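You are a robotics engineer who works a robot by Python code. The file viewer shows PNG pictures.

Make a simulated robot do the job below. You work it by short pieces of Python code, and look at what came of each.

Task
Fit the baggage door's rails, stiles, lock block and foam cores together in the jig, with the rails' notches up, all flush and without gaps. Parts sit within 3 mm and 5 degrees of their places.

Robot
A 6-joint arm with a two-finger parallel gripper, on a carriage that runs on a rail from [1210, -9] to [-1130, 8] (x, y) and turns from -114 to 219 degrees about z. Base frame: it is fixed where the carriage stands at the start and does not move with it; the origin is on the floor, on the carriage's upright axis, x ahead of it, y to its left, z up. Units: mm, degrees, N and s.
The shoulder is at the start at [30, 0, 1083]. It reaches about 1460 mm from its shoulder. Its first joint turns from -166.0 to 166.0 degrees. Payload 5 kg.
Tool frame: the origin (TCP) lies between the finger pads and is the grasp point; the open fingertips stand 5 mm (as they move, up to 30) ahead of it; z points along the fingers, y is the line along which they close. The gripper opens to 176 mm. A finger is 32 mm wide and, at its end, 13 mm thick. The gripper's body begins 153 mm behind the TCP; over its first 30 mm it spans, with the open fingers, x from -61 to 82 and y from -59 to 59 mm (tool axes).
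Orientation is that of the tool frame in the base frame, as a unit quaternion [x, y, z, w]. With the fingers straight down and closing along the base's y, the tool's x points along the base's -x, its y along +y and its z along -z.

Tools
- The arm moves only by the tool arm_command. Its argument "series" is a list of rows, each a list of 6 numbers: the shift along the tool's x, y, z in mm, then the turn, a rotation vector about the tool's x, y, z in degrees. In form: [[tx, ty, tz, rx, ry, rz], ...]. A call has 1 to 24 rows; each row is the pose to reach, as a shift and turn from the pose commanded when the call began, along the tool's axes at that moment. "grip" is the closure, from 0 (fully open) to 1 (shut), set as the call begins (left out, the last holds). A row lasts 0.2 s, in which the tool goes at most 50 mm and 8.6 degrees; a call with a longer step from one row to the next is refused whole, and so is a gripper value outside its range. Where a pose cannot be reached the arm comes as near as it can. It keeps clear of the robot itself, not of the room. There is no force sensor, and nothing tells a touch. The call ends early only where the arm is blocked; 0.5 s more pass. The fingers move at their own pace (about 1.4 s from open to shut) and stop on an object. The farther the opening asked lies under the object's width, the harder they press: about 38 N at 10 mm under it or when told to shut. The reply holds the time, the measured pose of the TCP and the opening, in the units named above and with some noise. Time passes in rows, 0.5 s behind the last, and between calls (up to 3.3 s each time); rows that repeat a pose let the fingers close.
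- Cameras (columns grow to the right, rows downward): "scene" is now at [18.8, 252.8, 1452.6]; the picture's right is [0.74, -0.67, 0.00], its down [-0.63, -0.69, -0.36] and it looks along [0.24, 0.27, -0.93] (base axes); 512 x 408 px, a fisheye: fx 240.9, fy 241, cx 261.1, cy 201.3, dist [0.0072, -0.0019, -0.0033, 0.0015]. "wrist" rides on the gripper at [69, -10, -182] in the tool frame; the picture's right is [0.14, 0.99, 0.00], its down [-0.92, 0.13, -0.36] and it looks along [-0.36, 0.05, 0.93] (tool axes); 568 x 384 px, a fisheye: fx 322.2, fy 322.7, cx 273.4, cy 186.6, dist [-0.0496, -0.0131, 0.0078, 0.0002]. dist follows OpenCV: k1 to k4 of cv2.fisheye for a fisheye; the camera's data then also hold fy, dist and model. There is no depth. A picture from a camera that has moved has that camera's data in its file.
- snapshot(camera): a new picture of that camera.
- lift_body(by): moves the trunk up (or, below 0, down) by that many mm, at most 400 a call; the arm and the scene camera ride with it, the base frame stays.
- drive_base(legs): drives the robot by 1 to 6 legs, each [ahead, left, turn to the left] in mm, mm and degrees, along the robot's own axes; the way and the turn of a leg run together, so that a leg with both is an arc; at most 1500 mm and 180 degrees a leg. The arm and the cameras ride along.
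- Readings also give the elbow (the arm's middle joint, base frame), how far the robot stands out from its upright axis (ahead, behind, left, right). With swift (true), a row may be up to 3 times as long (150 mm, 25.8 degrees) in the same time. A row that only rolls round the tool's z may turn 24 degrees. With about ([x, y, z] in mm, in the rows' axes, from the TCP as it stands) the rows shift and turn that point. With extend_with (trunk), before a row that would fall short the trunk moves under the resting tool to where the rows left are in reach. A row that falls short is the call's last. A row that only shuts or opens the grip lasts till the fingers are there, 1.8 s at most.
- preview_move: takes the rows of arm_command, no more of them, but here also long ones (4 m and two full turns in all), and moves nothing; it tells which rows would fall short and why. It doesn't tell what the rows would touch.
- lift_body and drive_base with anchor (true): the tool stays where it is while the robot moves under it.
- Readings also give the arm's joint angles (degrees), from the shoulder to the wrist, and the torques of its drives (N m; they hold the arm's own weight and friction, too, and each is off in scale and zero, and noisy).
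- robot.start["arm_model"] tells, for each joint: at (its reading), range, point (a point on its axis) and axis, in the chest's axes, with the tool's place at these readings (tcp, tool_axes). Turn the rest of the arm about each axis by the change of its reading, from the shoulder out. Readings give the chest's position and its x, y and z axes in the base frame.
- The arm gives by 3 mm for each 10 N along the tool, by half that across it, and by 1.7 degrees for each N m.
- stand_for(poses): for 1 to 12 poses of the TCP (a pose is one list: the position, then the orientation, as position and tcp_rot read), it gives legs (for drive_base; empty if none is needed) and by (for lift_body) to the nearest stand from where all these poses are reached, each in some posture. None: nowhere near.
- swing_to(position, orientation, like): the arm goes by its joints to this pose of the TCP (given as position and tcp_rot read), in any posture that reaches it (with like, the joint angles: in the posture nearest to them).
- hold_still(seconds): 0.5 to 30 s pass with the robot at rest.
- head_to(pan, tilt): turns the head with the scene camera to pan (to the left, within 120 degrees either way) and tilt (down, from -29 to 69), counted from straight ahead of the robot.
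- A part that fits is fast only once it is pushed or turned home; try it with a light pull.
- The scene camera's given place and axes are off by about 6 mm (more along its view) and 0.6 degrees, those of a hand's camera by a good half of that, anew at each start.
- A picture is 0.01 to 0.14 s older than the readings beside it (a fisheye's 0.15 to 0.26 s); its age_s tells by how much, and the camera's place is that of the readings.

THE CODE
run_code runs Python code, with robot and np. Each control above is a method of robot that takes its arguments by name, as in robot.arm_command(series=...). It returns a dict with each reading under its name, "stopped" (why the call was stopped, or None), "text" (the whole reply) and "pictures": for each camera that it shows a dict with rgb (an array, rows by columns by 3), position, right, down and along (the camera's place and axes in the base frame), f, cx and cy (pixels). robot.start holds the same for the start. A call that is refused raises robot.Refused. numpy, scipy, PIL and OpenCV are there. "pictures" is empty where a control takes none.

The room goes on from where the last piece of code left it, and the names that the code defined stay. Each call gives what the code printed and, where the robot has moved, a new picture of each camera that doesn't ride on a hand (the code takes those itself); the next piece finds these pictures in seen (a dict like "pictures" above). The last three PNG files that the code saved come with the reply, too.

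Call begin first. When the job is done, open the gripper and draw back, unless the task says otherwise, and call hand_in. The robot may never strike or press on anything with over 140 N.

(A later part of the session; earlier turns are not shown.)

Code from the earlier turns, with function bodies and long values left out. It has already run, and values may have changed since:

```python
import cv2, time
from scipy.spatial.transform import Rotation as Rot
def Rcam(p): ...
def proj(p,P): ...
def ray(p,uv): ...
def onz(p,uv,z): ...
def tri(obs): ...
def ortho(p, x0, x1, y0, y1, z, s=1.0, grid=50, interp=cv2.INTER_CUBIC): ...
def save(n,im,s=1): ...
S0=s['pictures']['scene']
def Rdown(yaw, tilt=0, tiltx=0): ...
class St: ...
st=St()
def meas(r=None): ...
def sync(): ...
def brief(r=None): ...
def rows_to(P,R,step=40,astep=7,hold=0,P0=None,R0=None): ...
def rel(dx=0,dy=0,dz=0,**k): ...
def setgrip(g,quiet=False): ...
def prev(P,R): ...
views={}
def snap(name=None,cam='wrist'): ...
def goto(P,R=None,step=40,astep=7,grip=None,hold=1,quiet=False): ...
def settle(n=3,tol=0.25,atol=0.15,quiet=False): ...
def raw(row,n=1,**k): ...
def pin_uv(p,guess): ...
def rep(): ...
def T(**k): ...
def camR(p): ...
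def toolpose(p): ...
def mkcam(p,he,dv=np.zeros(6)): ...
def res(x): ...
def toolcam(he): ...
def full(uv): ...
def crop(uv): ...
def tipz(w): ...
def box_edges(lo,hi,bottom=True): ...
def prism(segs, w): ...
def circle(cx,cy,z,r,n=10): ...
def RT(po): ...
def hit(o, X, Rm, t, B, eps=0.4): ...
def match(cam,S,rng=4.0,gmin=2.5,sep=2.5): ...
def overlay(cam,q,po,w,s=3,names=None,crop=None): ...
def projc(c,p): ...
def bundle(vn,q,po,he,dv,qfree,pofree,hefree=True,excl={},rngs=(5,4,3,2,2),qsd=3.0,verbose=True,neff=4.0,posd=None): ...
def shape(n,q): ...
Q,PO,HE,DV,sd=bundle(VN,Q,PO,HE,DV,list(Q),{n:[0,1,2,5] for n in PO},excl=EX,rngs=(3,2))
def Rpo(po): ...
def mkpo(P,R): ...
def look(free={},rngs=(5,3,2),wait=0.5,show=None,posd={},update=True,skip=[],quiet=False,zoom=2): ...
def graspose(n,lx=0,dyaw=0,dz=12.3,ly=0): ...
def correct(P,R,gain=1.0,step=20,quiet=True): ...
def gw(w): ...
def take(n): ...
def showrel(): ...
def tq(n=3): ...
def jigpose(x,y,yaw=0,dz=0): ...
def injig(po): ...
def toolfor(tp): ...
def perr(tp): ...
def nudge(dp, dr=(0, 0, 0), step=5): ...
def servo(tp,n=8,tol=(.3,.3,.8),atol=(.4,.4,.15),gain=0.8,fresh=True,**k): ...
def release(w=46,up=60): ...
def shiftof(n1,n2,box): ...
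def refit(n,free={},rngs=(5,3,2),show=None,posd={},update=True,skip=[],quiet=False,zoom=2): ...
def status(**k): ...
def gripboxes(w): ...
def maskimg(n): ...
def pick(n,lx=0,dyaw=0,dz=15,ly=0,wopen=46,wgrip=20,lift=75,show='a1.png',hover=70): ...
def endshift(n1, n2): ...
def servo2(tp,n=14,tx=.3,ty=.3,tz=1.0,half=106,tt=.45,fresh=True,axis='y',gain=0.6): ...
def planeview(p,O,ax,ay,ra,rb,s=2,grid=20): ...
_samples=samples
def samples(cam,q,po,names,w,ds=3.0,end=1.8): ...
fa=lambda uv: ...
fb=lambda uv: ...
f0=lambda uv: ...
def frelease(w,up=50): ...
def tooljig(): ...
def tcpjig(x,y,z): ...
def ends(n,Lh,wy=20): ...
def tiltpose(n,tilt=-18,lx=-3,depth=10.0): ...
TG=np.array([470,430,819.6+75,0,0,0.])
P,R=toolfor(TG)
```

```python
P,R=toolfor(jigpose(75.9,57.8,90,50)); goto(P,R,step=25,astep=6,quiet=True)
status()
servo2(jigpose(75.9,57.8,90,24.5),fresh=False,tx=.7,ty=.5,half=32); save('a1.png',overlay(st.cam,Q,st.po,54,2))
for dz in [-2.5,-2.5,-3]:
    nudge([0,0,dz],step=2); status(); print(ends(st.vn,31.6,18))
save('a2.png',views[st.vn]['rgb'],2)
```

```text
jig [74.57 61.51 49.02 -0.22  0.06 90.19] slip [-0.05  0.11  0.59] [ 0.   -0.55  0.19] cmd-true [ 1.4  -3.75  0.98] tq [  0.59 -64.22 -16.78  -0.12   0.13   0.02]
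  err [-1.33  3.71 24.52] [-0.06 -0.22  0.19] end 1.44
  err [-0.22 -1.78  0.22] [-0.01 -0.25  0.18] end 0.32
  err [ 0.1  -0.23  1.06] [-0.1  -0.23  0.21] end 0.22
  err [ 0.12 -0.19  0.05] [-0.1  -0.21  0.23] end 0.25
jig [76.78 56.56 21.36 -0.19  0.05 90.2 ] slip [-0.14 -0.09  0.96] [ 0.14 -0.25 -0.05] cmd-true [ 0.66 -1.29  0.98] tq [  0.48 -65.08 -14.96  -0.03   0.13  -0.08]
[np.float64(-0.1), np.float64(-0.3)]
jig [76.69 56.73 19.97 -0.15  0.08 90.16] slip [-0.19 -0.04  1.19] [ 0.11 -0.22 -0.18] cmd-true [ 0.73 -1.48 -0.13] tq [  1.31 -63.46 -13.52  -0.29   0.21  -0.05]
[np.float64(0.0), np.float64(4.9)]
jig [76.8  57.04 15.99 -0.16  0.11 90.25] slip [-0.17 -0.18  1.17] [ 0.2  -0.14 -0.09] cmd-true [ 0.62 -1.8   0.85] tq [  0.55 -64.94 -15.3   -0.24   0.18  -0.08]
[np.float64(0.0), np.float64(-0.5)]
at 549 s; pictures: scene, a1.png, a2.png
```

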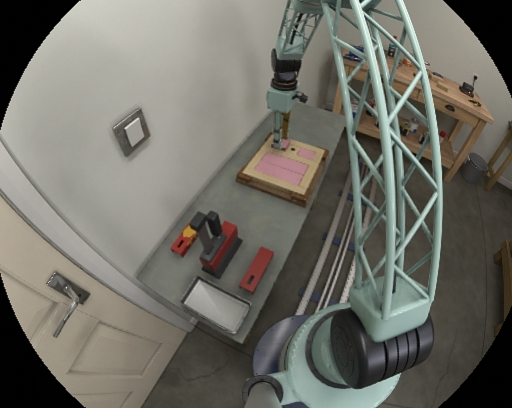

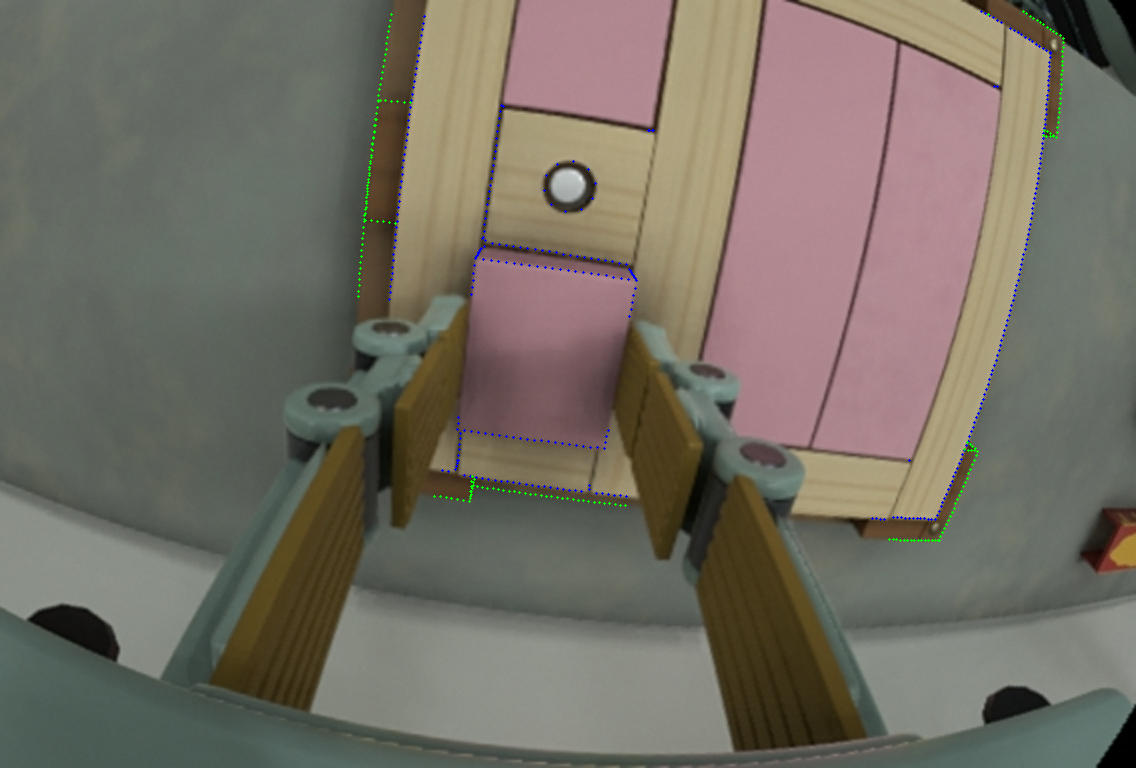

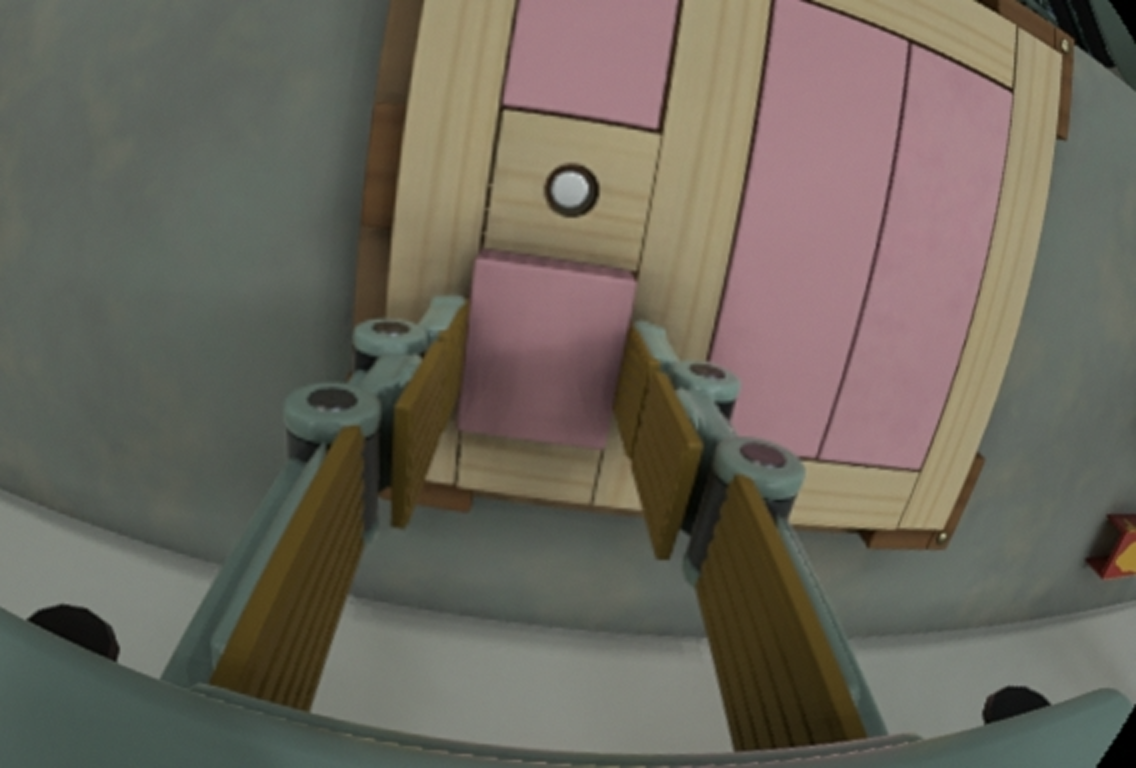

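```python
nudge([-0.6,0.6,-4.5],step=2); status()
e=injig(PO['f4']); nudge([0,0,8.0-e[2]],step=2); status()
frelease(63)
V4=[]
for P,yw,tl in [([215,400,930],90,0),([200,300,900],90,-25),([150,408,925],0,0),([60,408,890],0,-25),([270,408,925],180,0),([370,408,890],180,-25)]:
    if yw==180 and tl==0: goto([220,400,940],Rdown(90),quiet=True)
    R=Rdown(yw,tl); goto(P,R,grip=0.0,quiet=True,step=30)
    look(quiet=True); V4.append(st.vn); print(st.vn,st.TP,DV[st.vn])
save('a2.png',views[V4[1]]['rgb'],2); save('a3.png',views[V4[3]]['rgb'],2); save('a1.png',views[V4[5]]['rgb'],2)
```

```text
jig [76.47 57.91 11.52 -0.16  0.11 90.24] slip [-0.03 -0.04  0.62] [0.1  0.13 0.09] cmd-true [ 0.35 -2.07  0.83] tq [  0.24 -65.6  -15.49  -0.08   0.22  -0.05]
jig [76.5  57.89  8.01 -0.18  0.08 90.23] slip [ 0.01 -0.11  0.45] [0.05 0.23 0.02] cmd-true [ 0.32 -2.03  0.82] tq [  0.35 -65.76 -15.37  -0.25   0.26  -0.05]
L246 tool [289.61 464.52 923.95] [-0.3   0.   89.81] dv [ 0.42 -0.05 -0.12 -0.01  0.05 -0.01] w 62.5
    f4 [291.1  465.52 840.53   0.     0.    89.85] sd [10. 10. 10.  0.  0. 10.]
in jig f4 [76.5  57.89  0.3   0.    0.   90.23]
L247 [213.33 400.79 930.3 ] [-0.16 -0.91  0.08  0.07 -0.09  0.05]
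L248 [198.98 298.38 900.28] [ 0.53 -1.55 -0.22 -0.11 -0.01  0.  ]
L249 [149.14 408.59 923.98] [ 0.03 -0.25 -1.02  0.05  0.1  -0.02]
L250 [ 58.67 408.22 889.72] [-0.77 -0.88 -0.53 -0.23  0.03 -0.01]
L251 [268.66 408.16 924.71] [ 0.89  0.33 -0.22 -0.02 -0.   -0.12]
L252 [369.24 407.88 889.45] [ 1.41  0.14 -0.39 -0.1  -0.01 -0.03]
at 574 s; pictures: scene, a2.png, a3.png, a1.png
```

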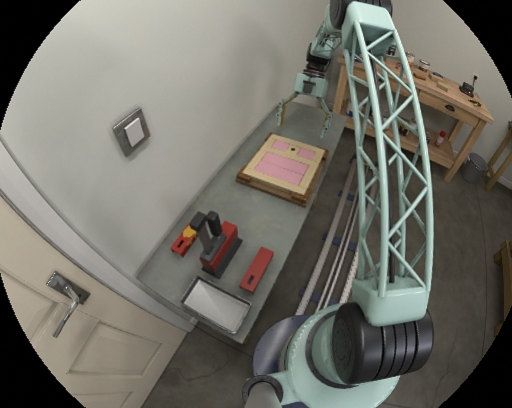

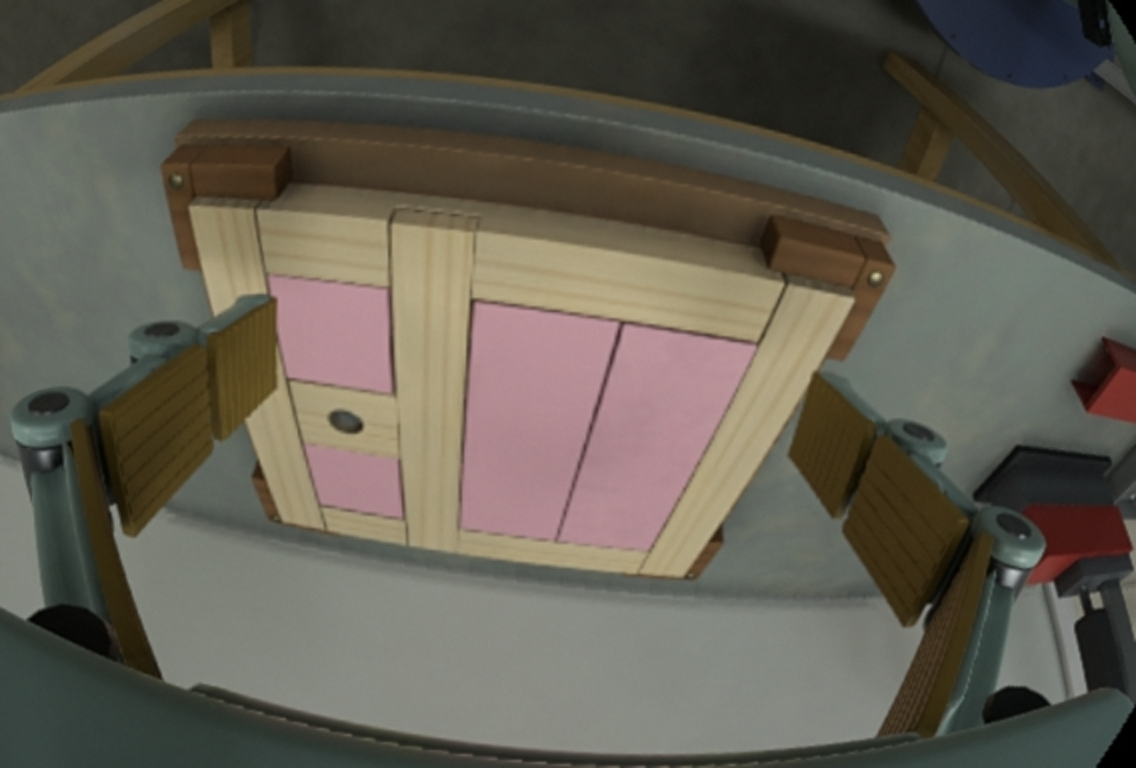

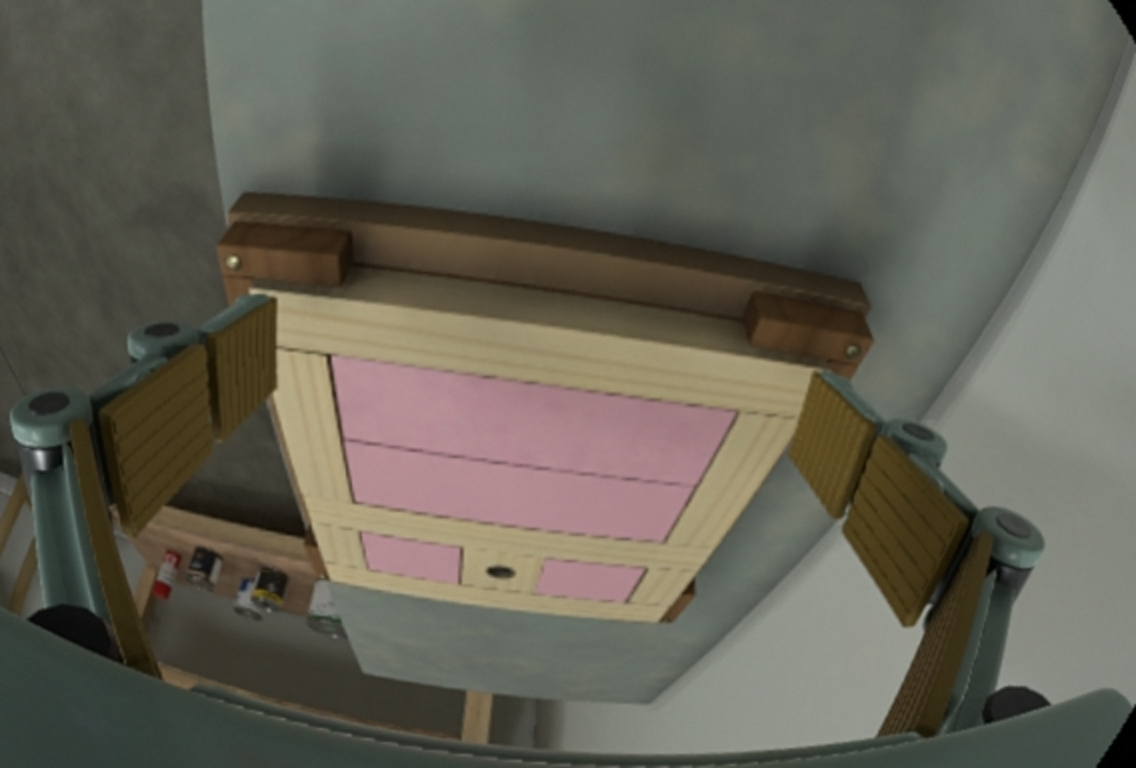

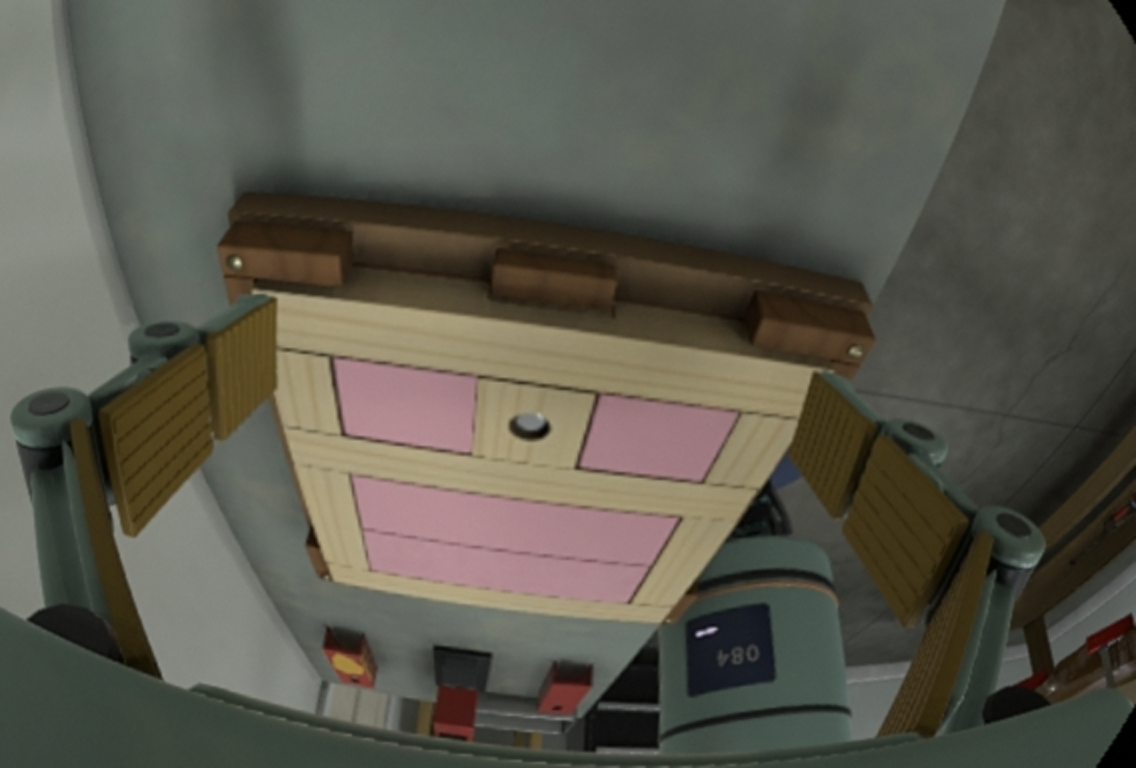

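```python
def jview(n,s=2.2):
    c=mkcam(views[n],HE,DV[n]); xs=np.arange(-160,160,1/s); ys=np.arange(145,-145,-1/s); X,Y=np.meshgrid(xs,ys)
    j=PO['jig']; Pw=Rot.from_euler('z',j[5],degrees=True).apply(np.stack([X,Y,0*X+Q['T']-Q['jF']+0.3],-1).reshape(-1,3))+j[:3]
    uv=proj(c,Pw).reshape(*X.shape,2).astype(np.float32); im=cv2.remap(c['rgb'],uv[...,0],uv[...,1],cv2.INTER_CUBIC)
    k=.998
    for x in [-136,-104,-44,16,48,104,136]:
        for y in [-122,-90,-25,25,90,122]:
            if abs(y)==25 and x not in(48,104): continue
            if x==-44 and abs(y)!=90: continue
            cv2.drawMarker(im,(int(round((x*k+160)*s)),int(round((145-y*k)*s))),(0,0,255),cv2.MARKER_TILTED_CROSS,7,1)
    return im
save('a1.png',np.vstack([np.hstack([jview(V4[0]),jview(V4[1])]),np.hstack([jview(V4[3]),jview(V4[5])])]))
# multi-view heights and places of the foams (pink/wood edges) and the frame
_s=samples; samples=_samples
for names in (['f1','f2','f3','f4'],):
    fr={n:[0,1,2,5] for n in names}
    def samples(cam,q,po,nn,w,ds=3.0,end=1.8):
        S=_samples(cam,q,po,['jig'],w,ds,end)
        for n in names:
            s=_samples(cam,q,{n:po[n]},[n],w,ds,4)[0]; k=s['ei']%3==0
            for a in('ei','tt','uv','tg'): s[a]=s[a][k]
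            S.append(s)
        return S
    q,po,he,dv,sd=bundle(V4,Q,PO,HE,DV,[],fr,hefree=False,rngs=(2.5,2))
    for n in names: print(n,injig(po[n]))
samples=_s
fr={n:[0,1,2,5] for n in ['s1','s2','s3','lb']}; fr['r1']=[1,2,5]; fr['r2']=[1,2,5]
q,po,he,dv,sd=bundle(V4,Q,PO,HE,DV,[],fr,hefree=False,rngs=(2.5,2))
for n in fr: print(n,injig(po[n]),[round(float(sd.get(('p',n,a),0)),2) for a in(0,1,2,5)])
```

```text
rng 2.5 N 4657 med 0.324
rng 2 N 4660 med 0.282
f1 [-73.95   0.3    0.07   0.     0.    89.93]
f2 [-15.83   0.12  -0.2    0.     0.    90.11]
f3 [ 76.81 -57.09   0.54   0.     0.    89.81]
f4 [76.43 57.89  0.88  0.    0.   90.13]
rng 2.5 N 4099 med 0.165
rng 2 N 4046 med 0.159
s1 [32.12  0.14  0.83  0.    0.   90.1 ] [0.12, 0.09, 0.16, 0.08]
s2 [120.22  -0.56   0.84   0.     0.    90.06] [0.06, 0.09, 0.08, 0.04]
s3 [-120.54   -0.47    0.78    0.      0.     89.98] [0.06, 0.09, 0.07, 0.04]
lb [74.9  -0.21  0.86  0.    0.   -2.7 ] [0.12, 0.13, 0.17, 0.56]
r1 [  -0.42 -106.63    0.66    0.      0.      0.03] [0.0, 0.05, 0.09, 0.04]
r2 [ -0.61 106.12   0.87   0.     0.    -0.07] [0.0, 0.16, 0.25, 0.06]
at 574 s; pictures: a1.png
```

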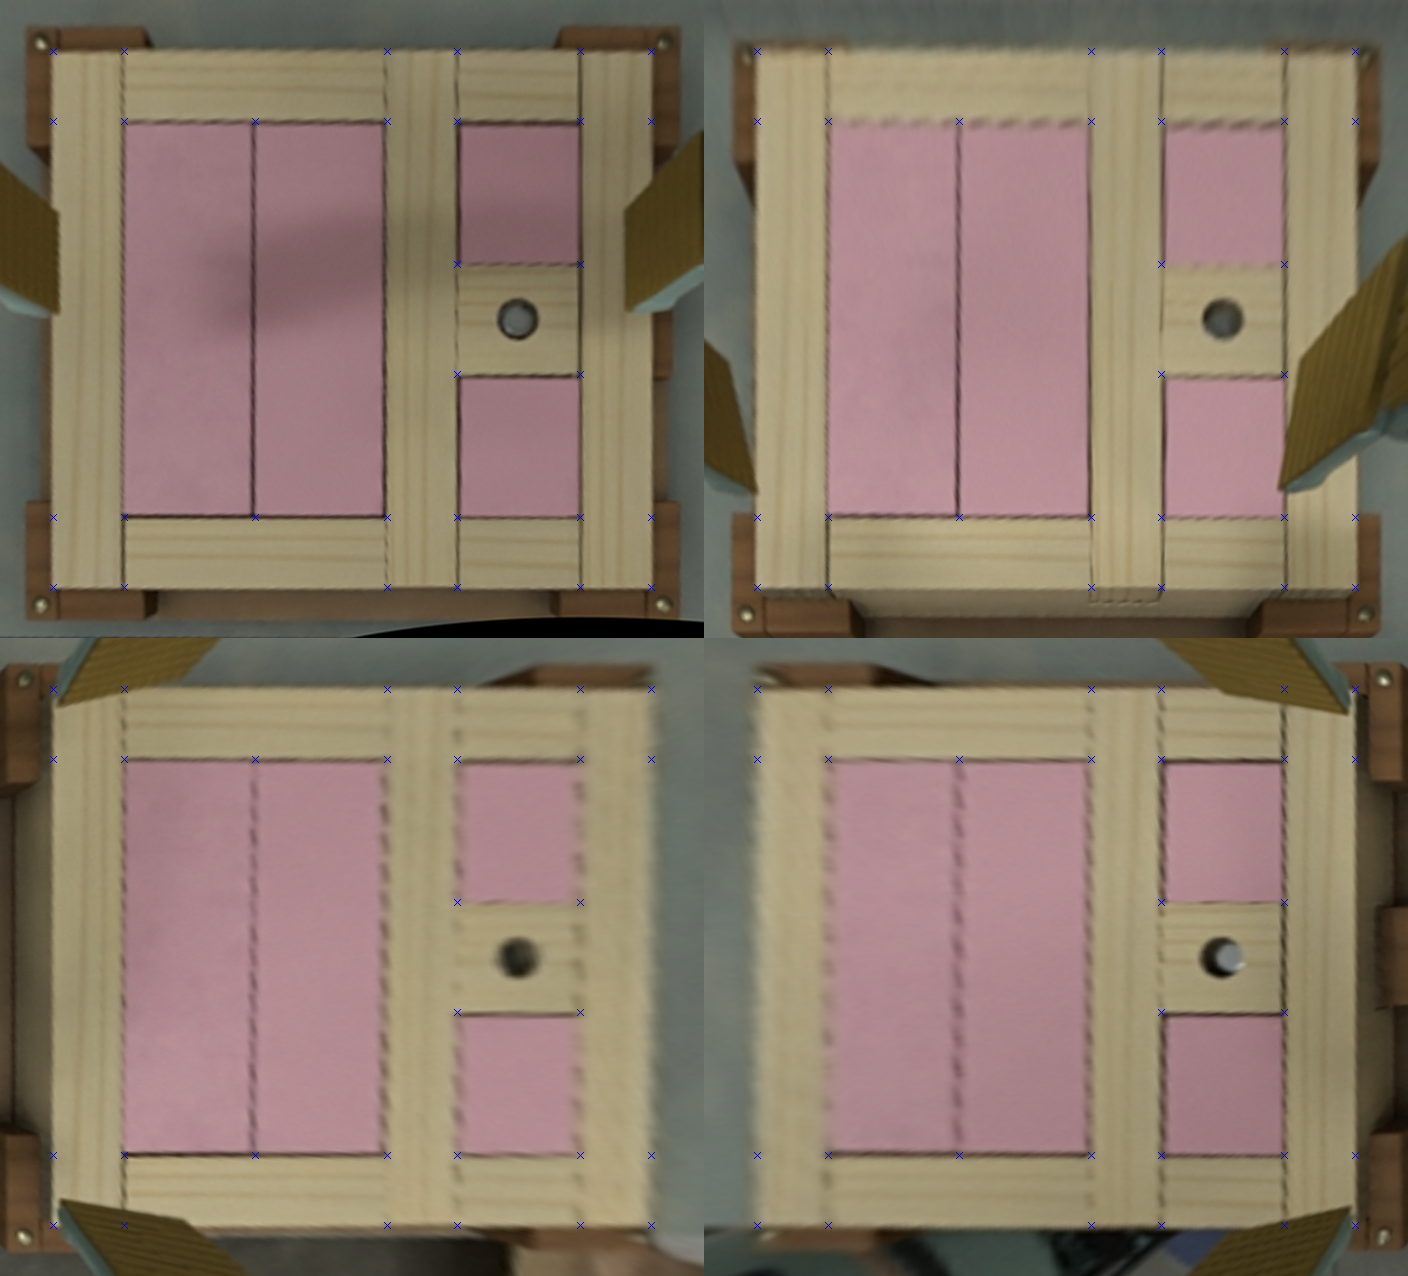

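```python
goto([400,370,1000],Rdown(150),quiet=True,step=30)
goto([380,220,1080],Rdown(60),grip=0.0,step=30)
p=snap(cam='scene'); save('o1.png',np.vstack([ortho(S0,-500,850,200,700,825,1.0),ortho(p,-500,850,200,700,825,1.0)]))
```

```text
t 578.8 P [ 378.9  220.8 1081.1] rpy [-0.11 -0.2  59.9 ] err [-1.1  0.8  1.1] [ 0.11 -0.2  -0.1 ] w 175.7 q [23.1, 28.0, 0.0, 95.5, 0.1, 56.3, -44.9] stop None
at 579 s; pictures: scene, o1.png
```

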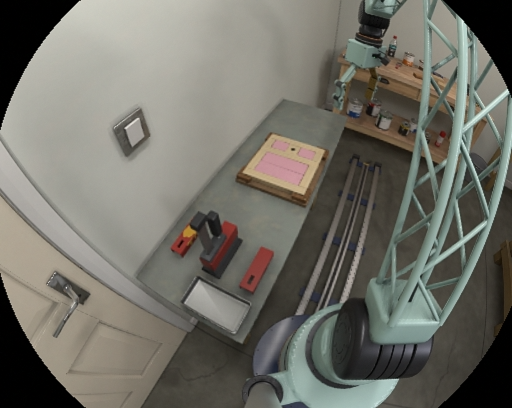

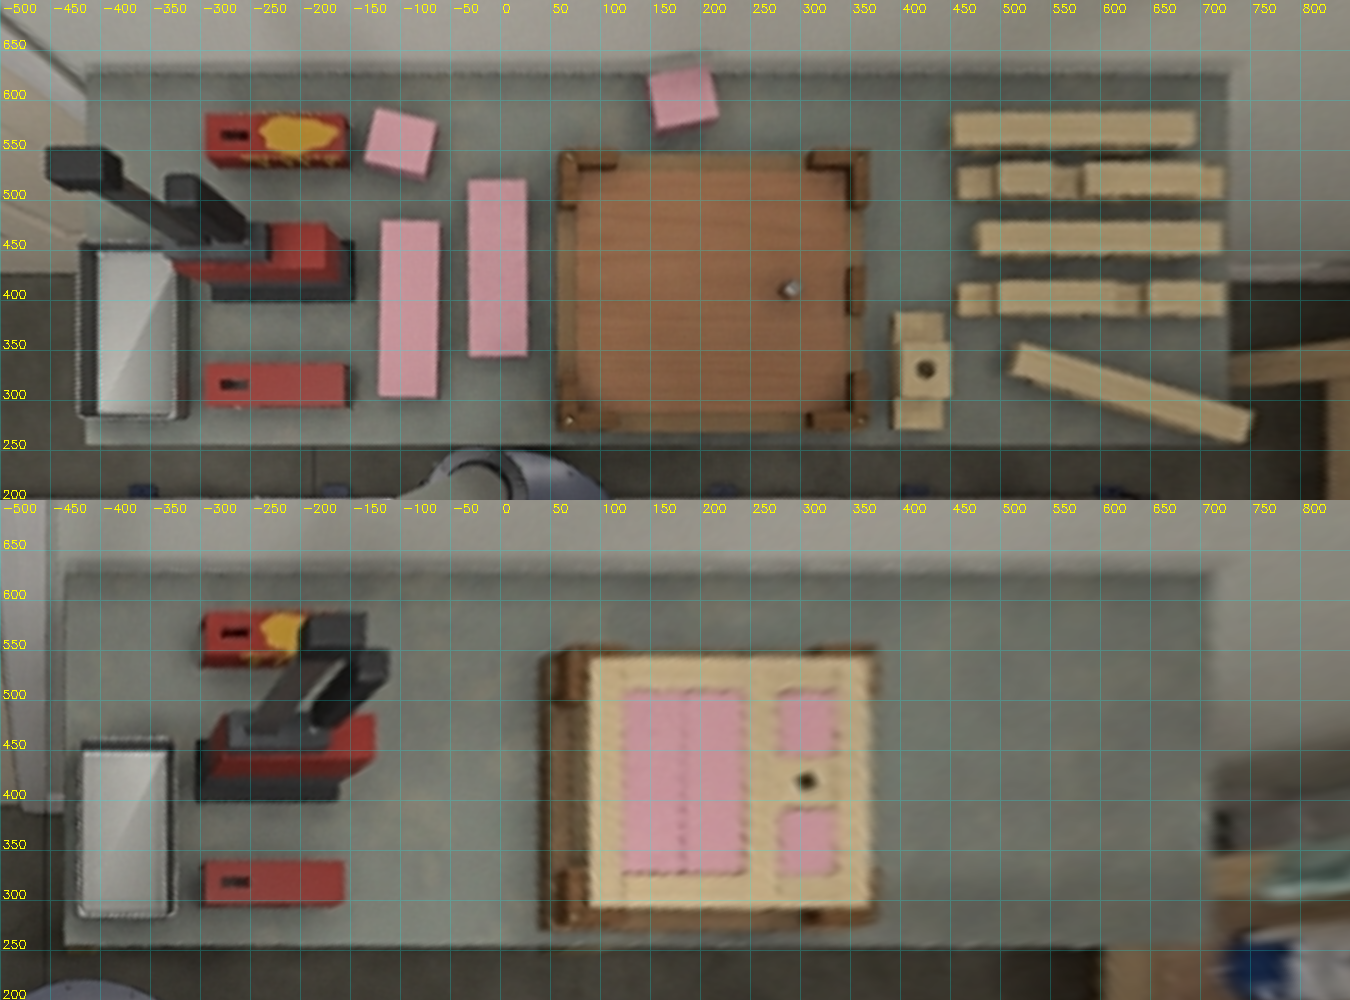

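Request:
hand_in()

```text
Handed in.
```

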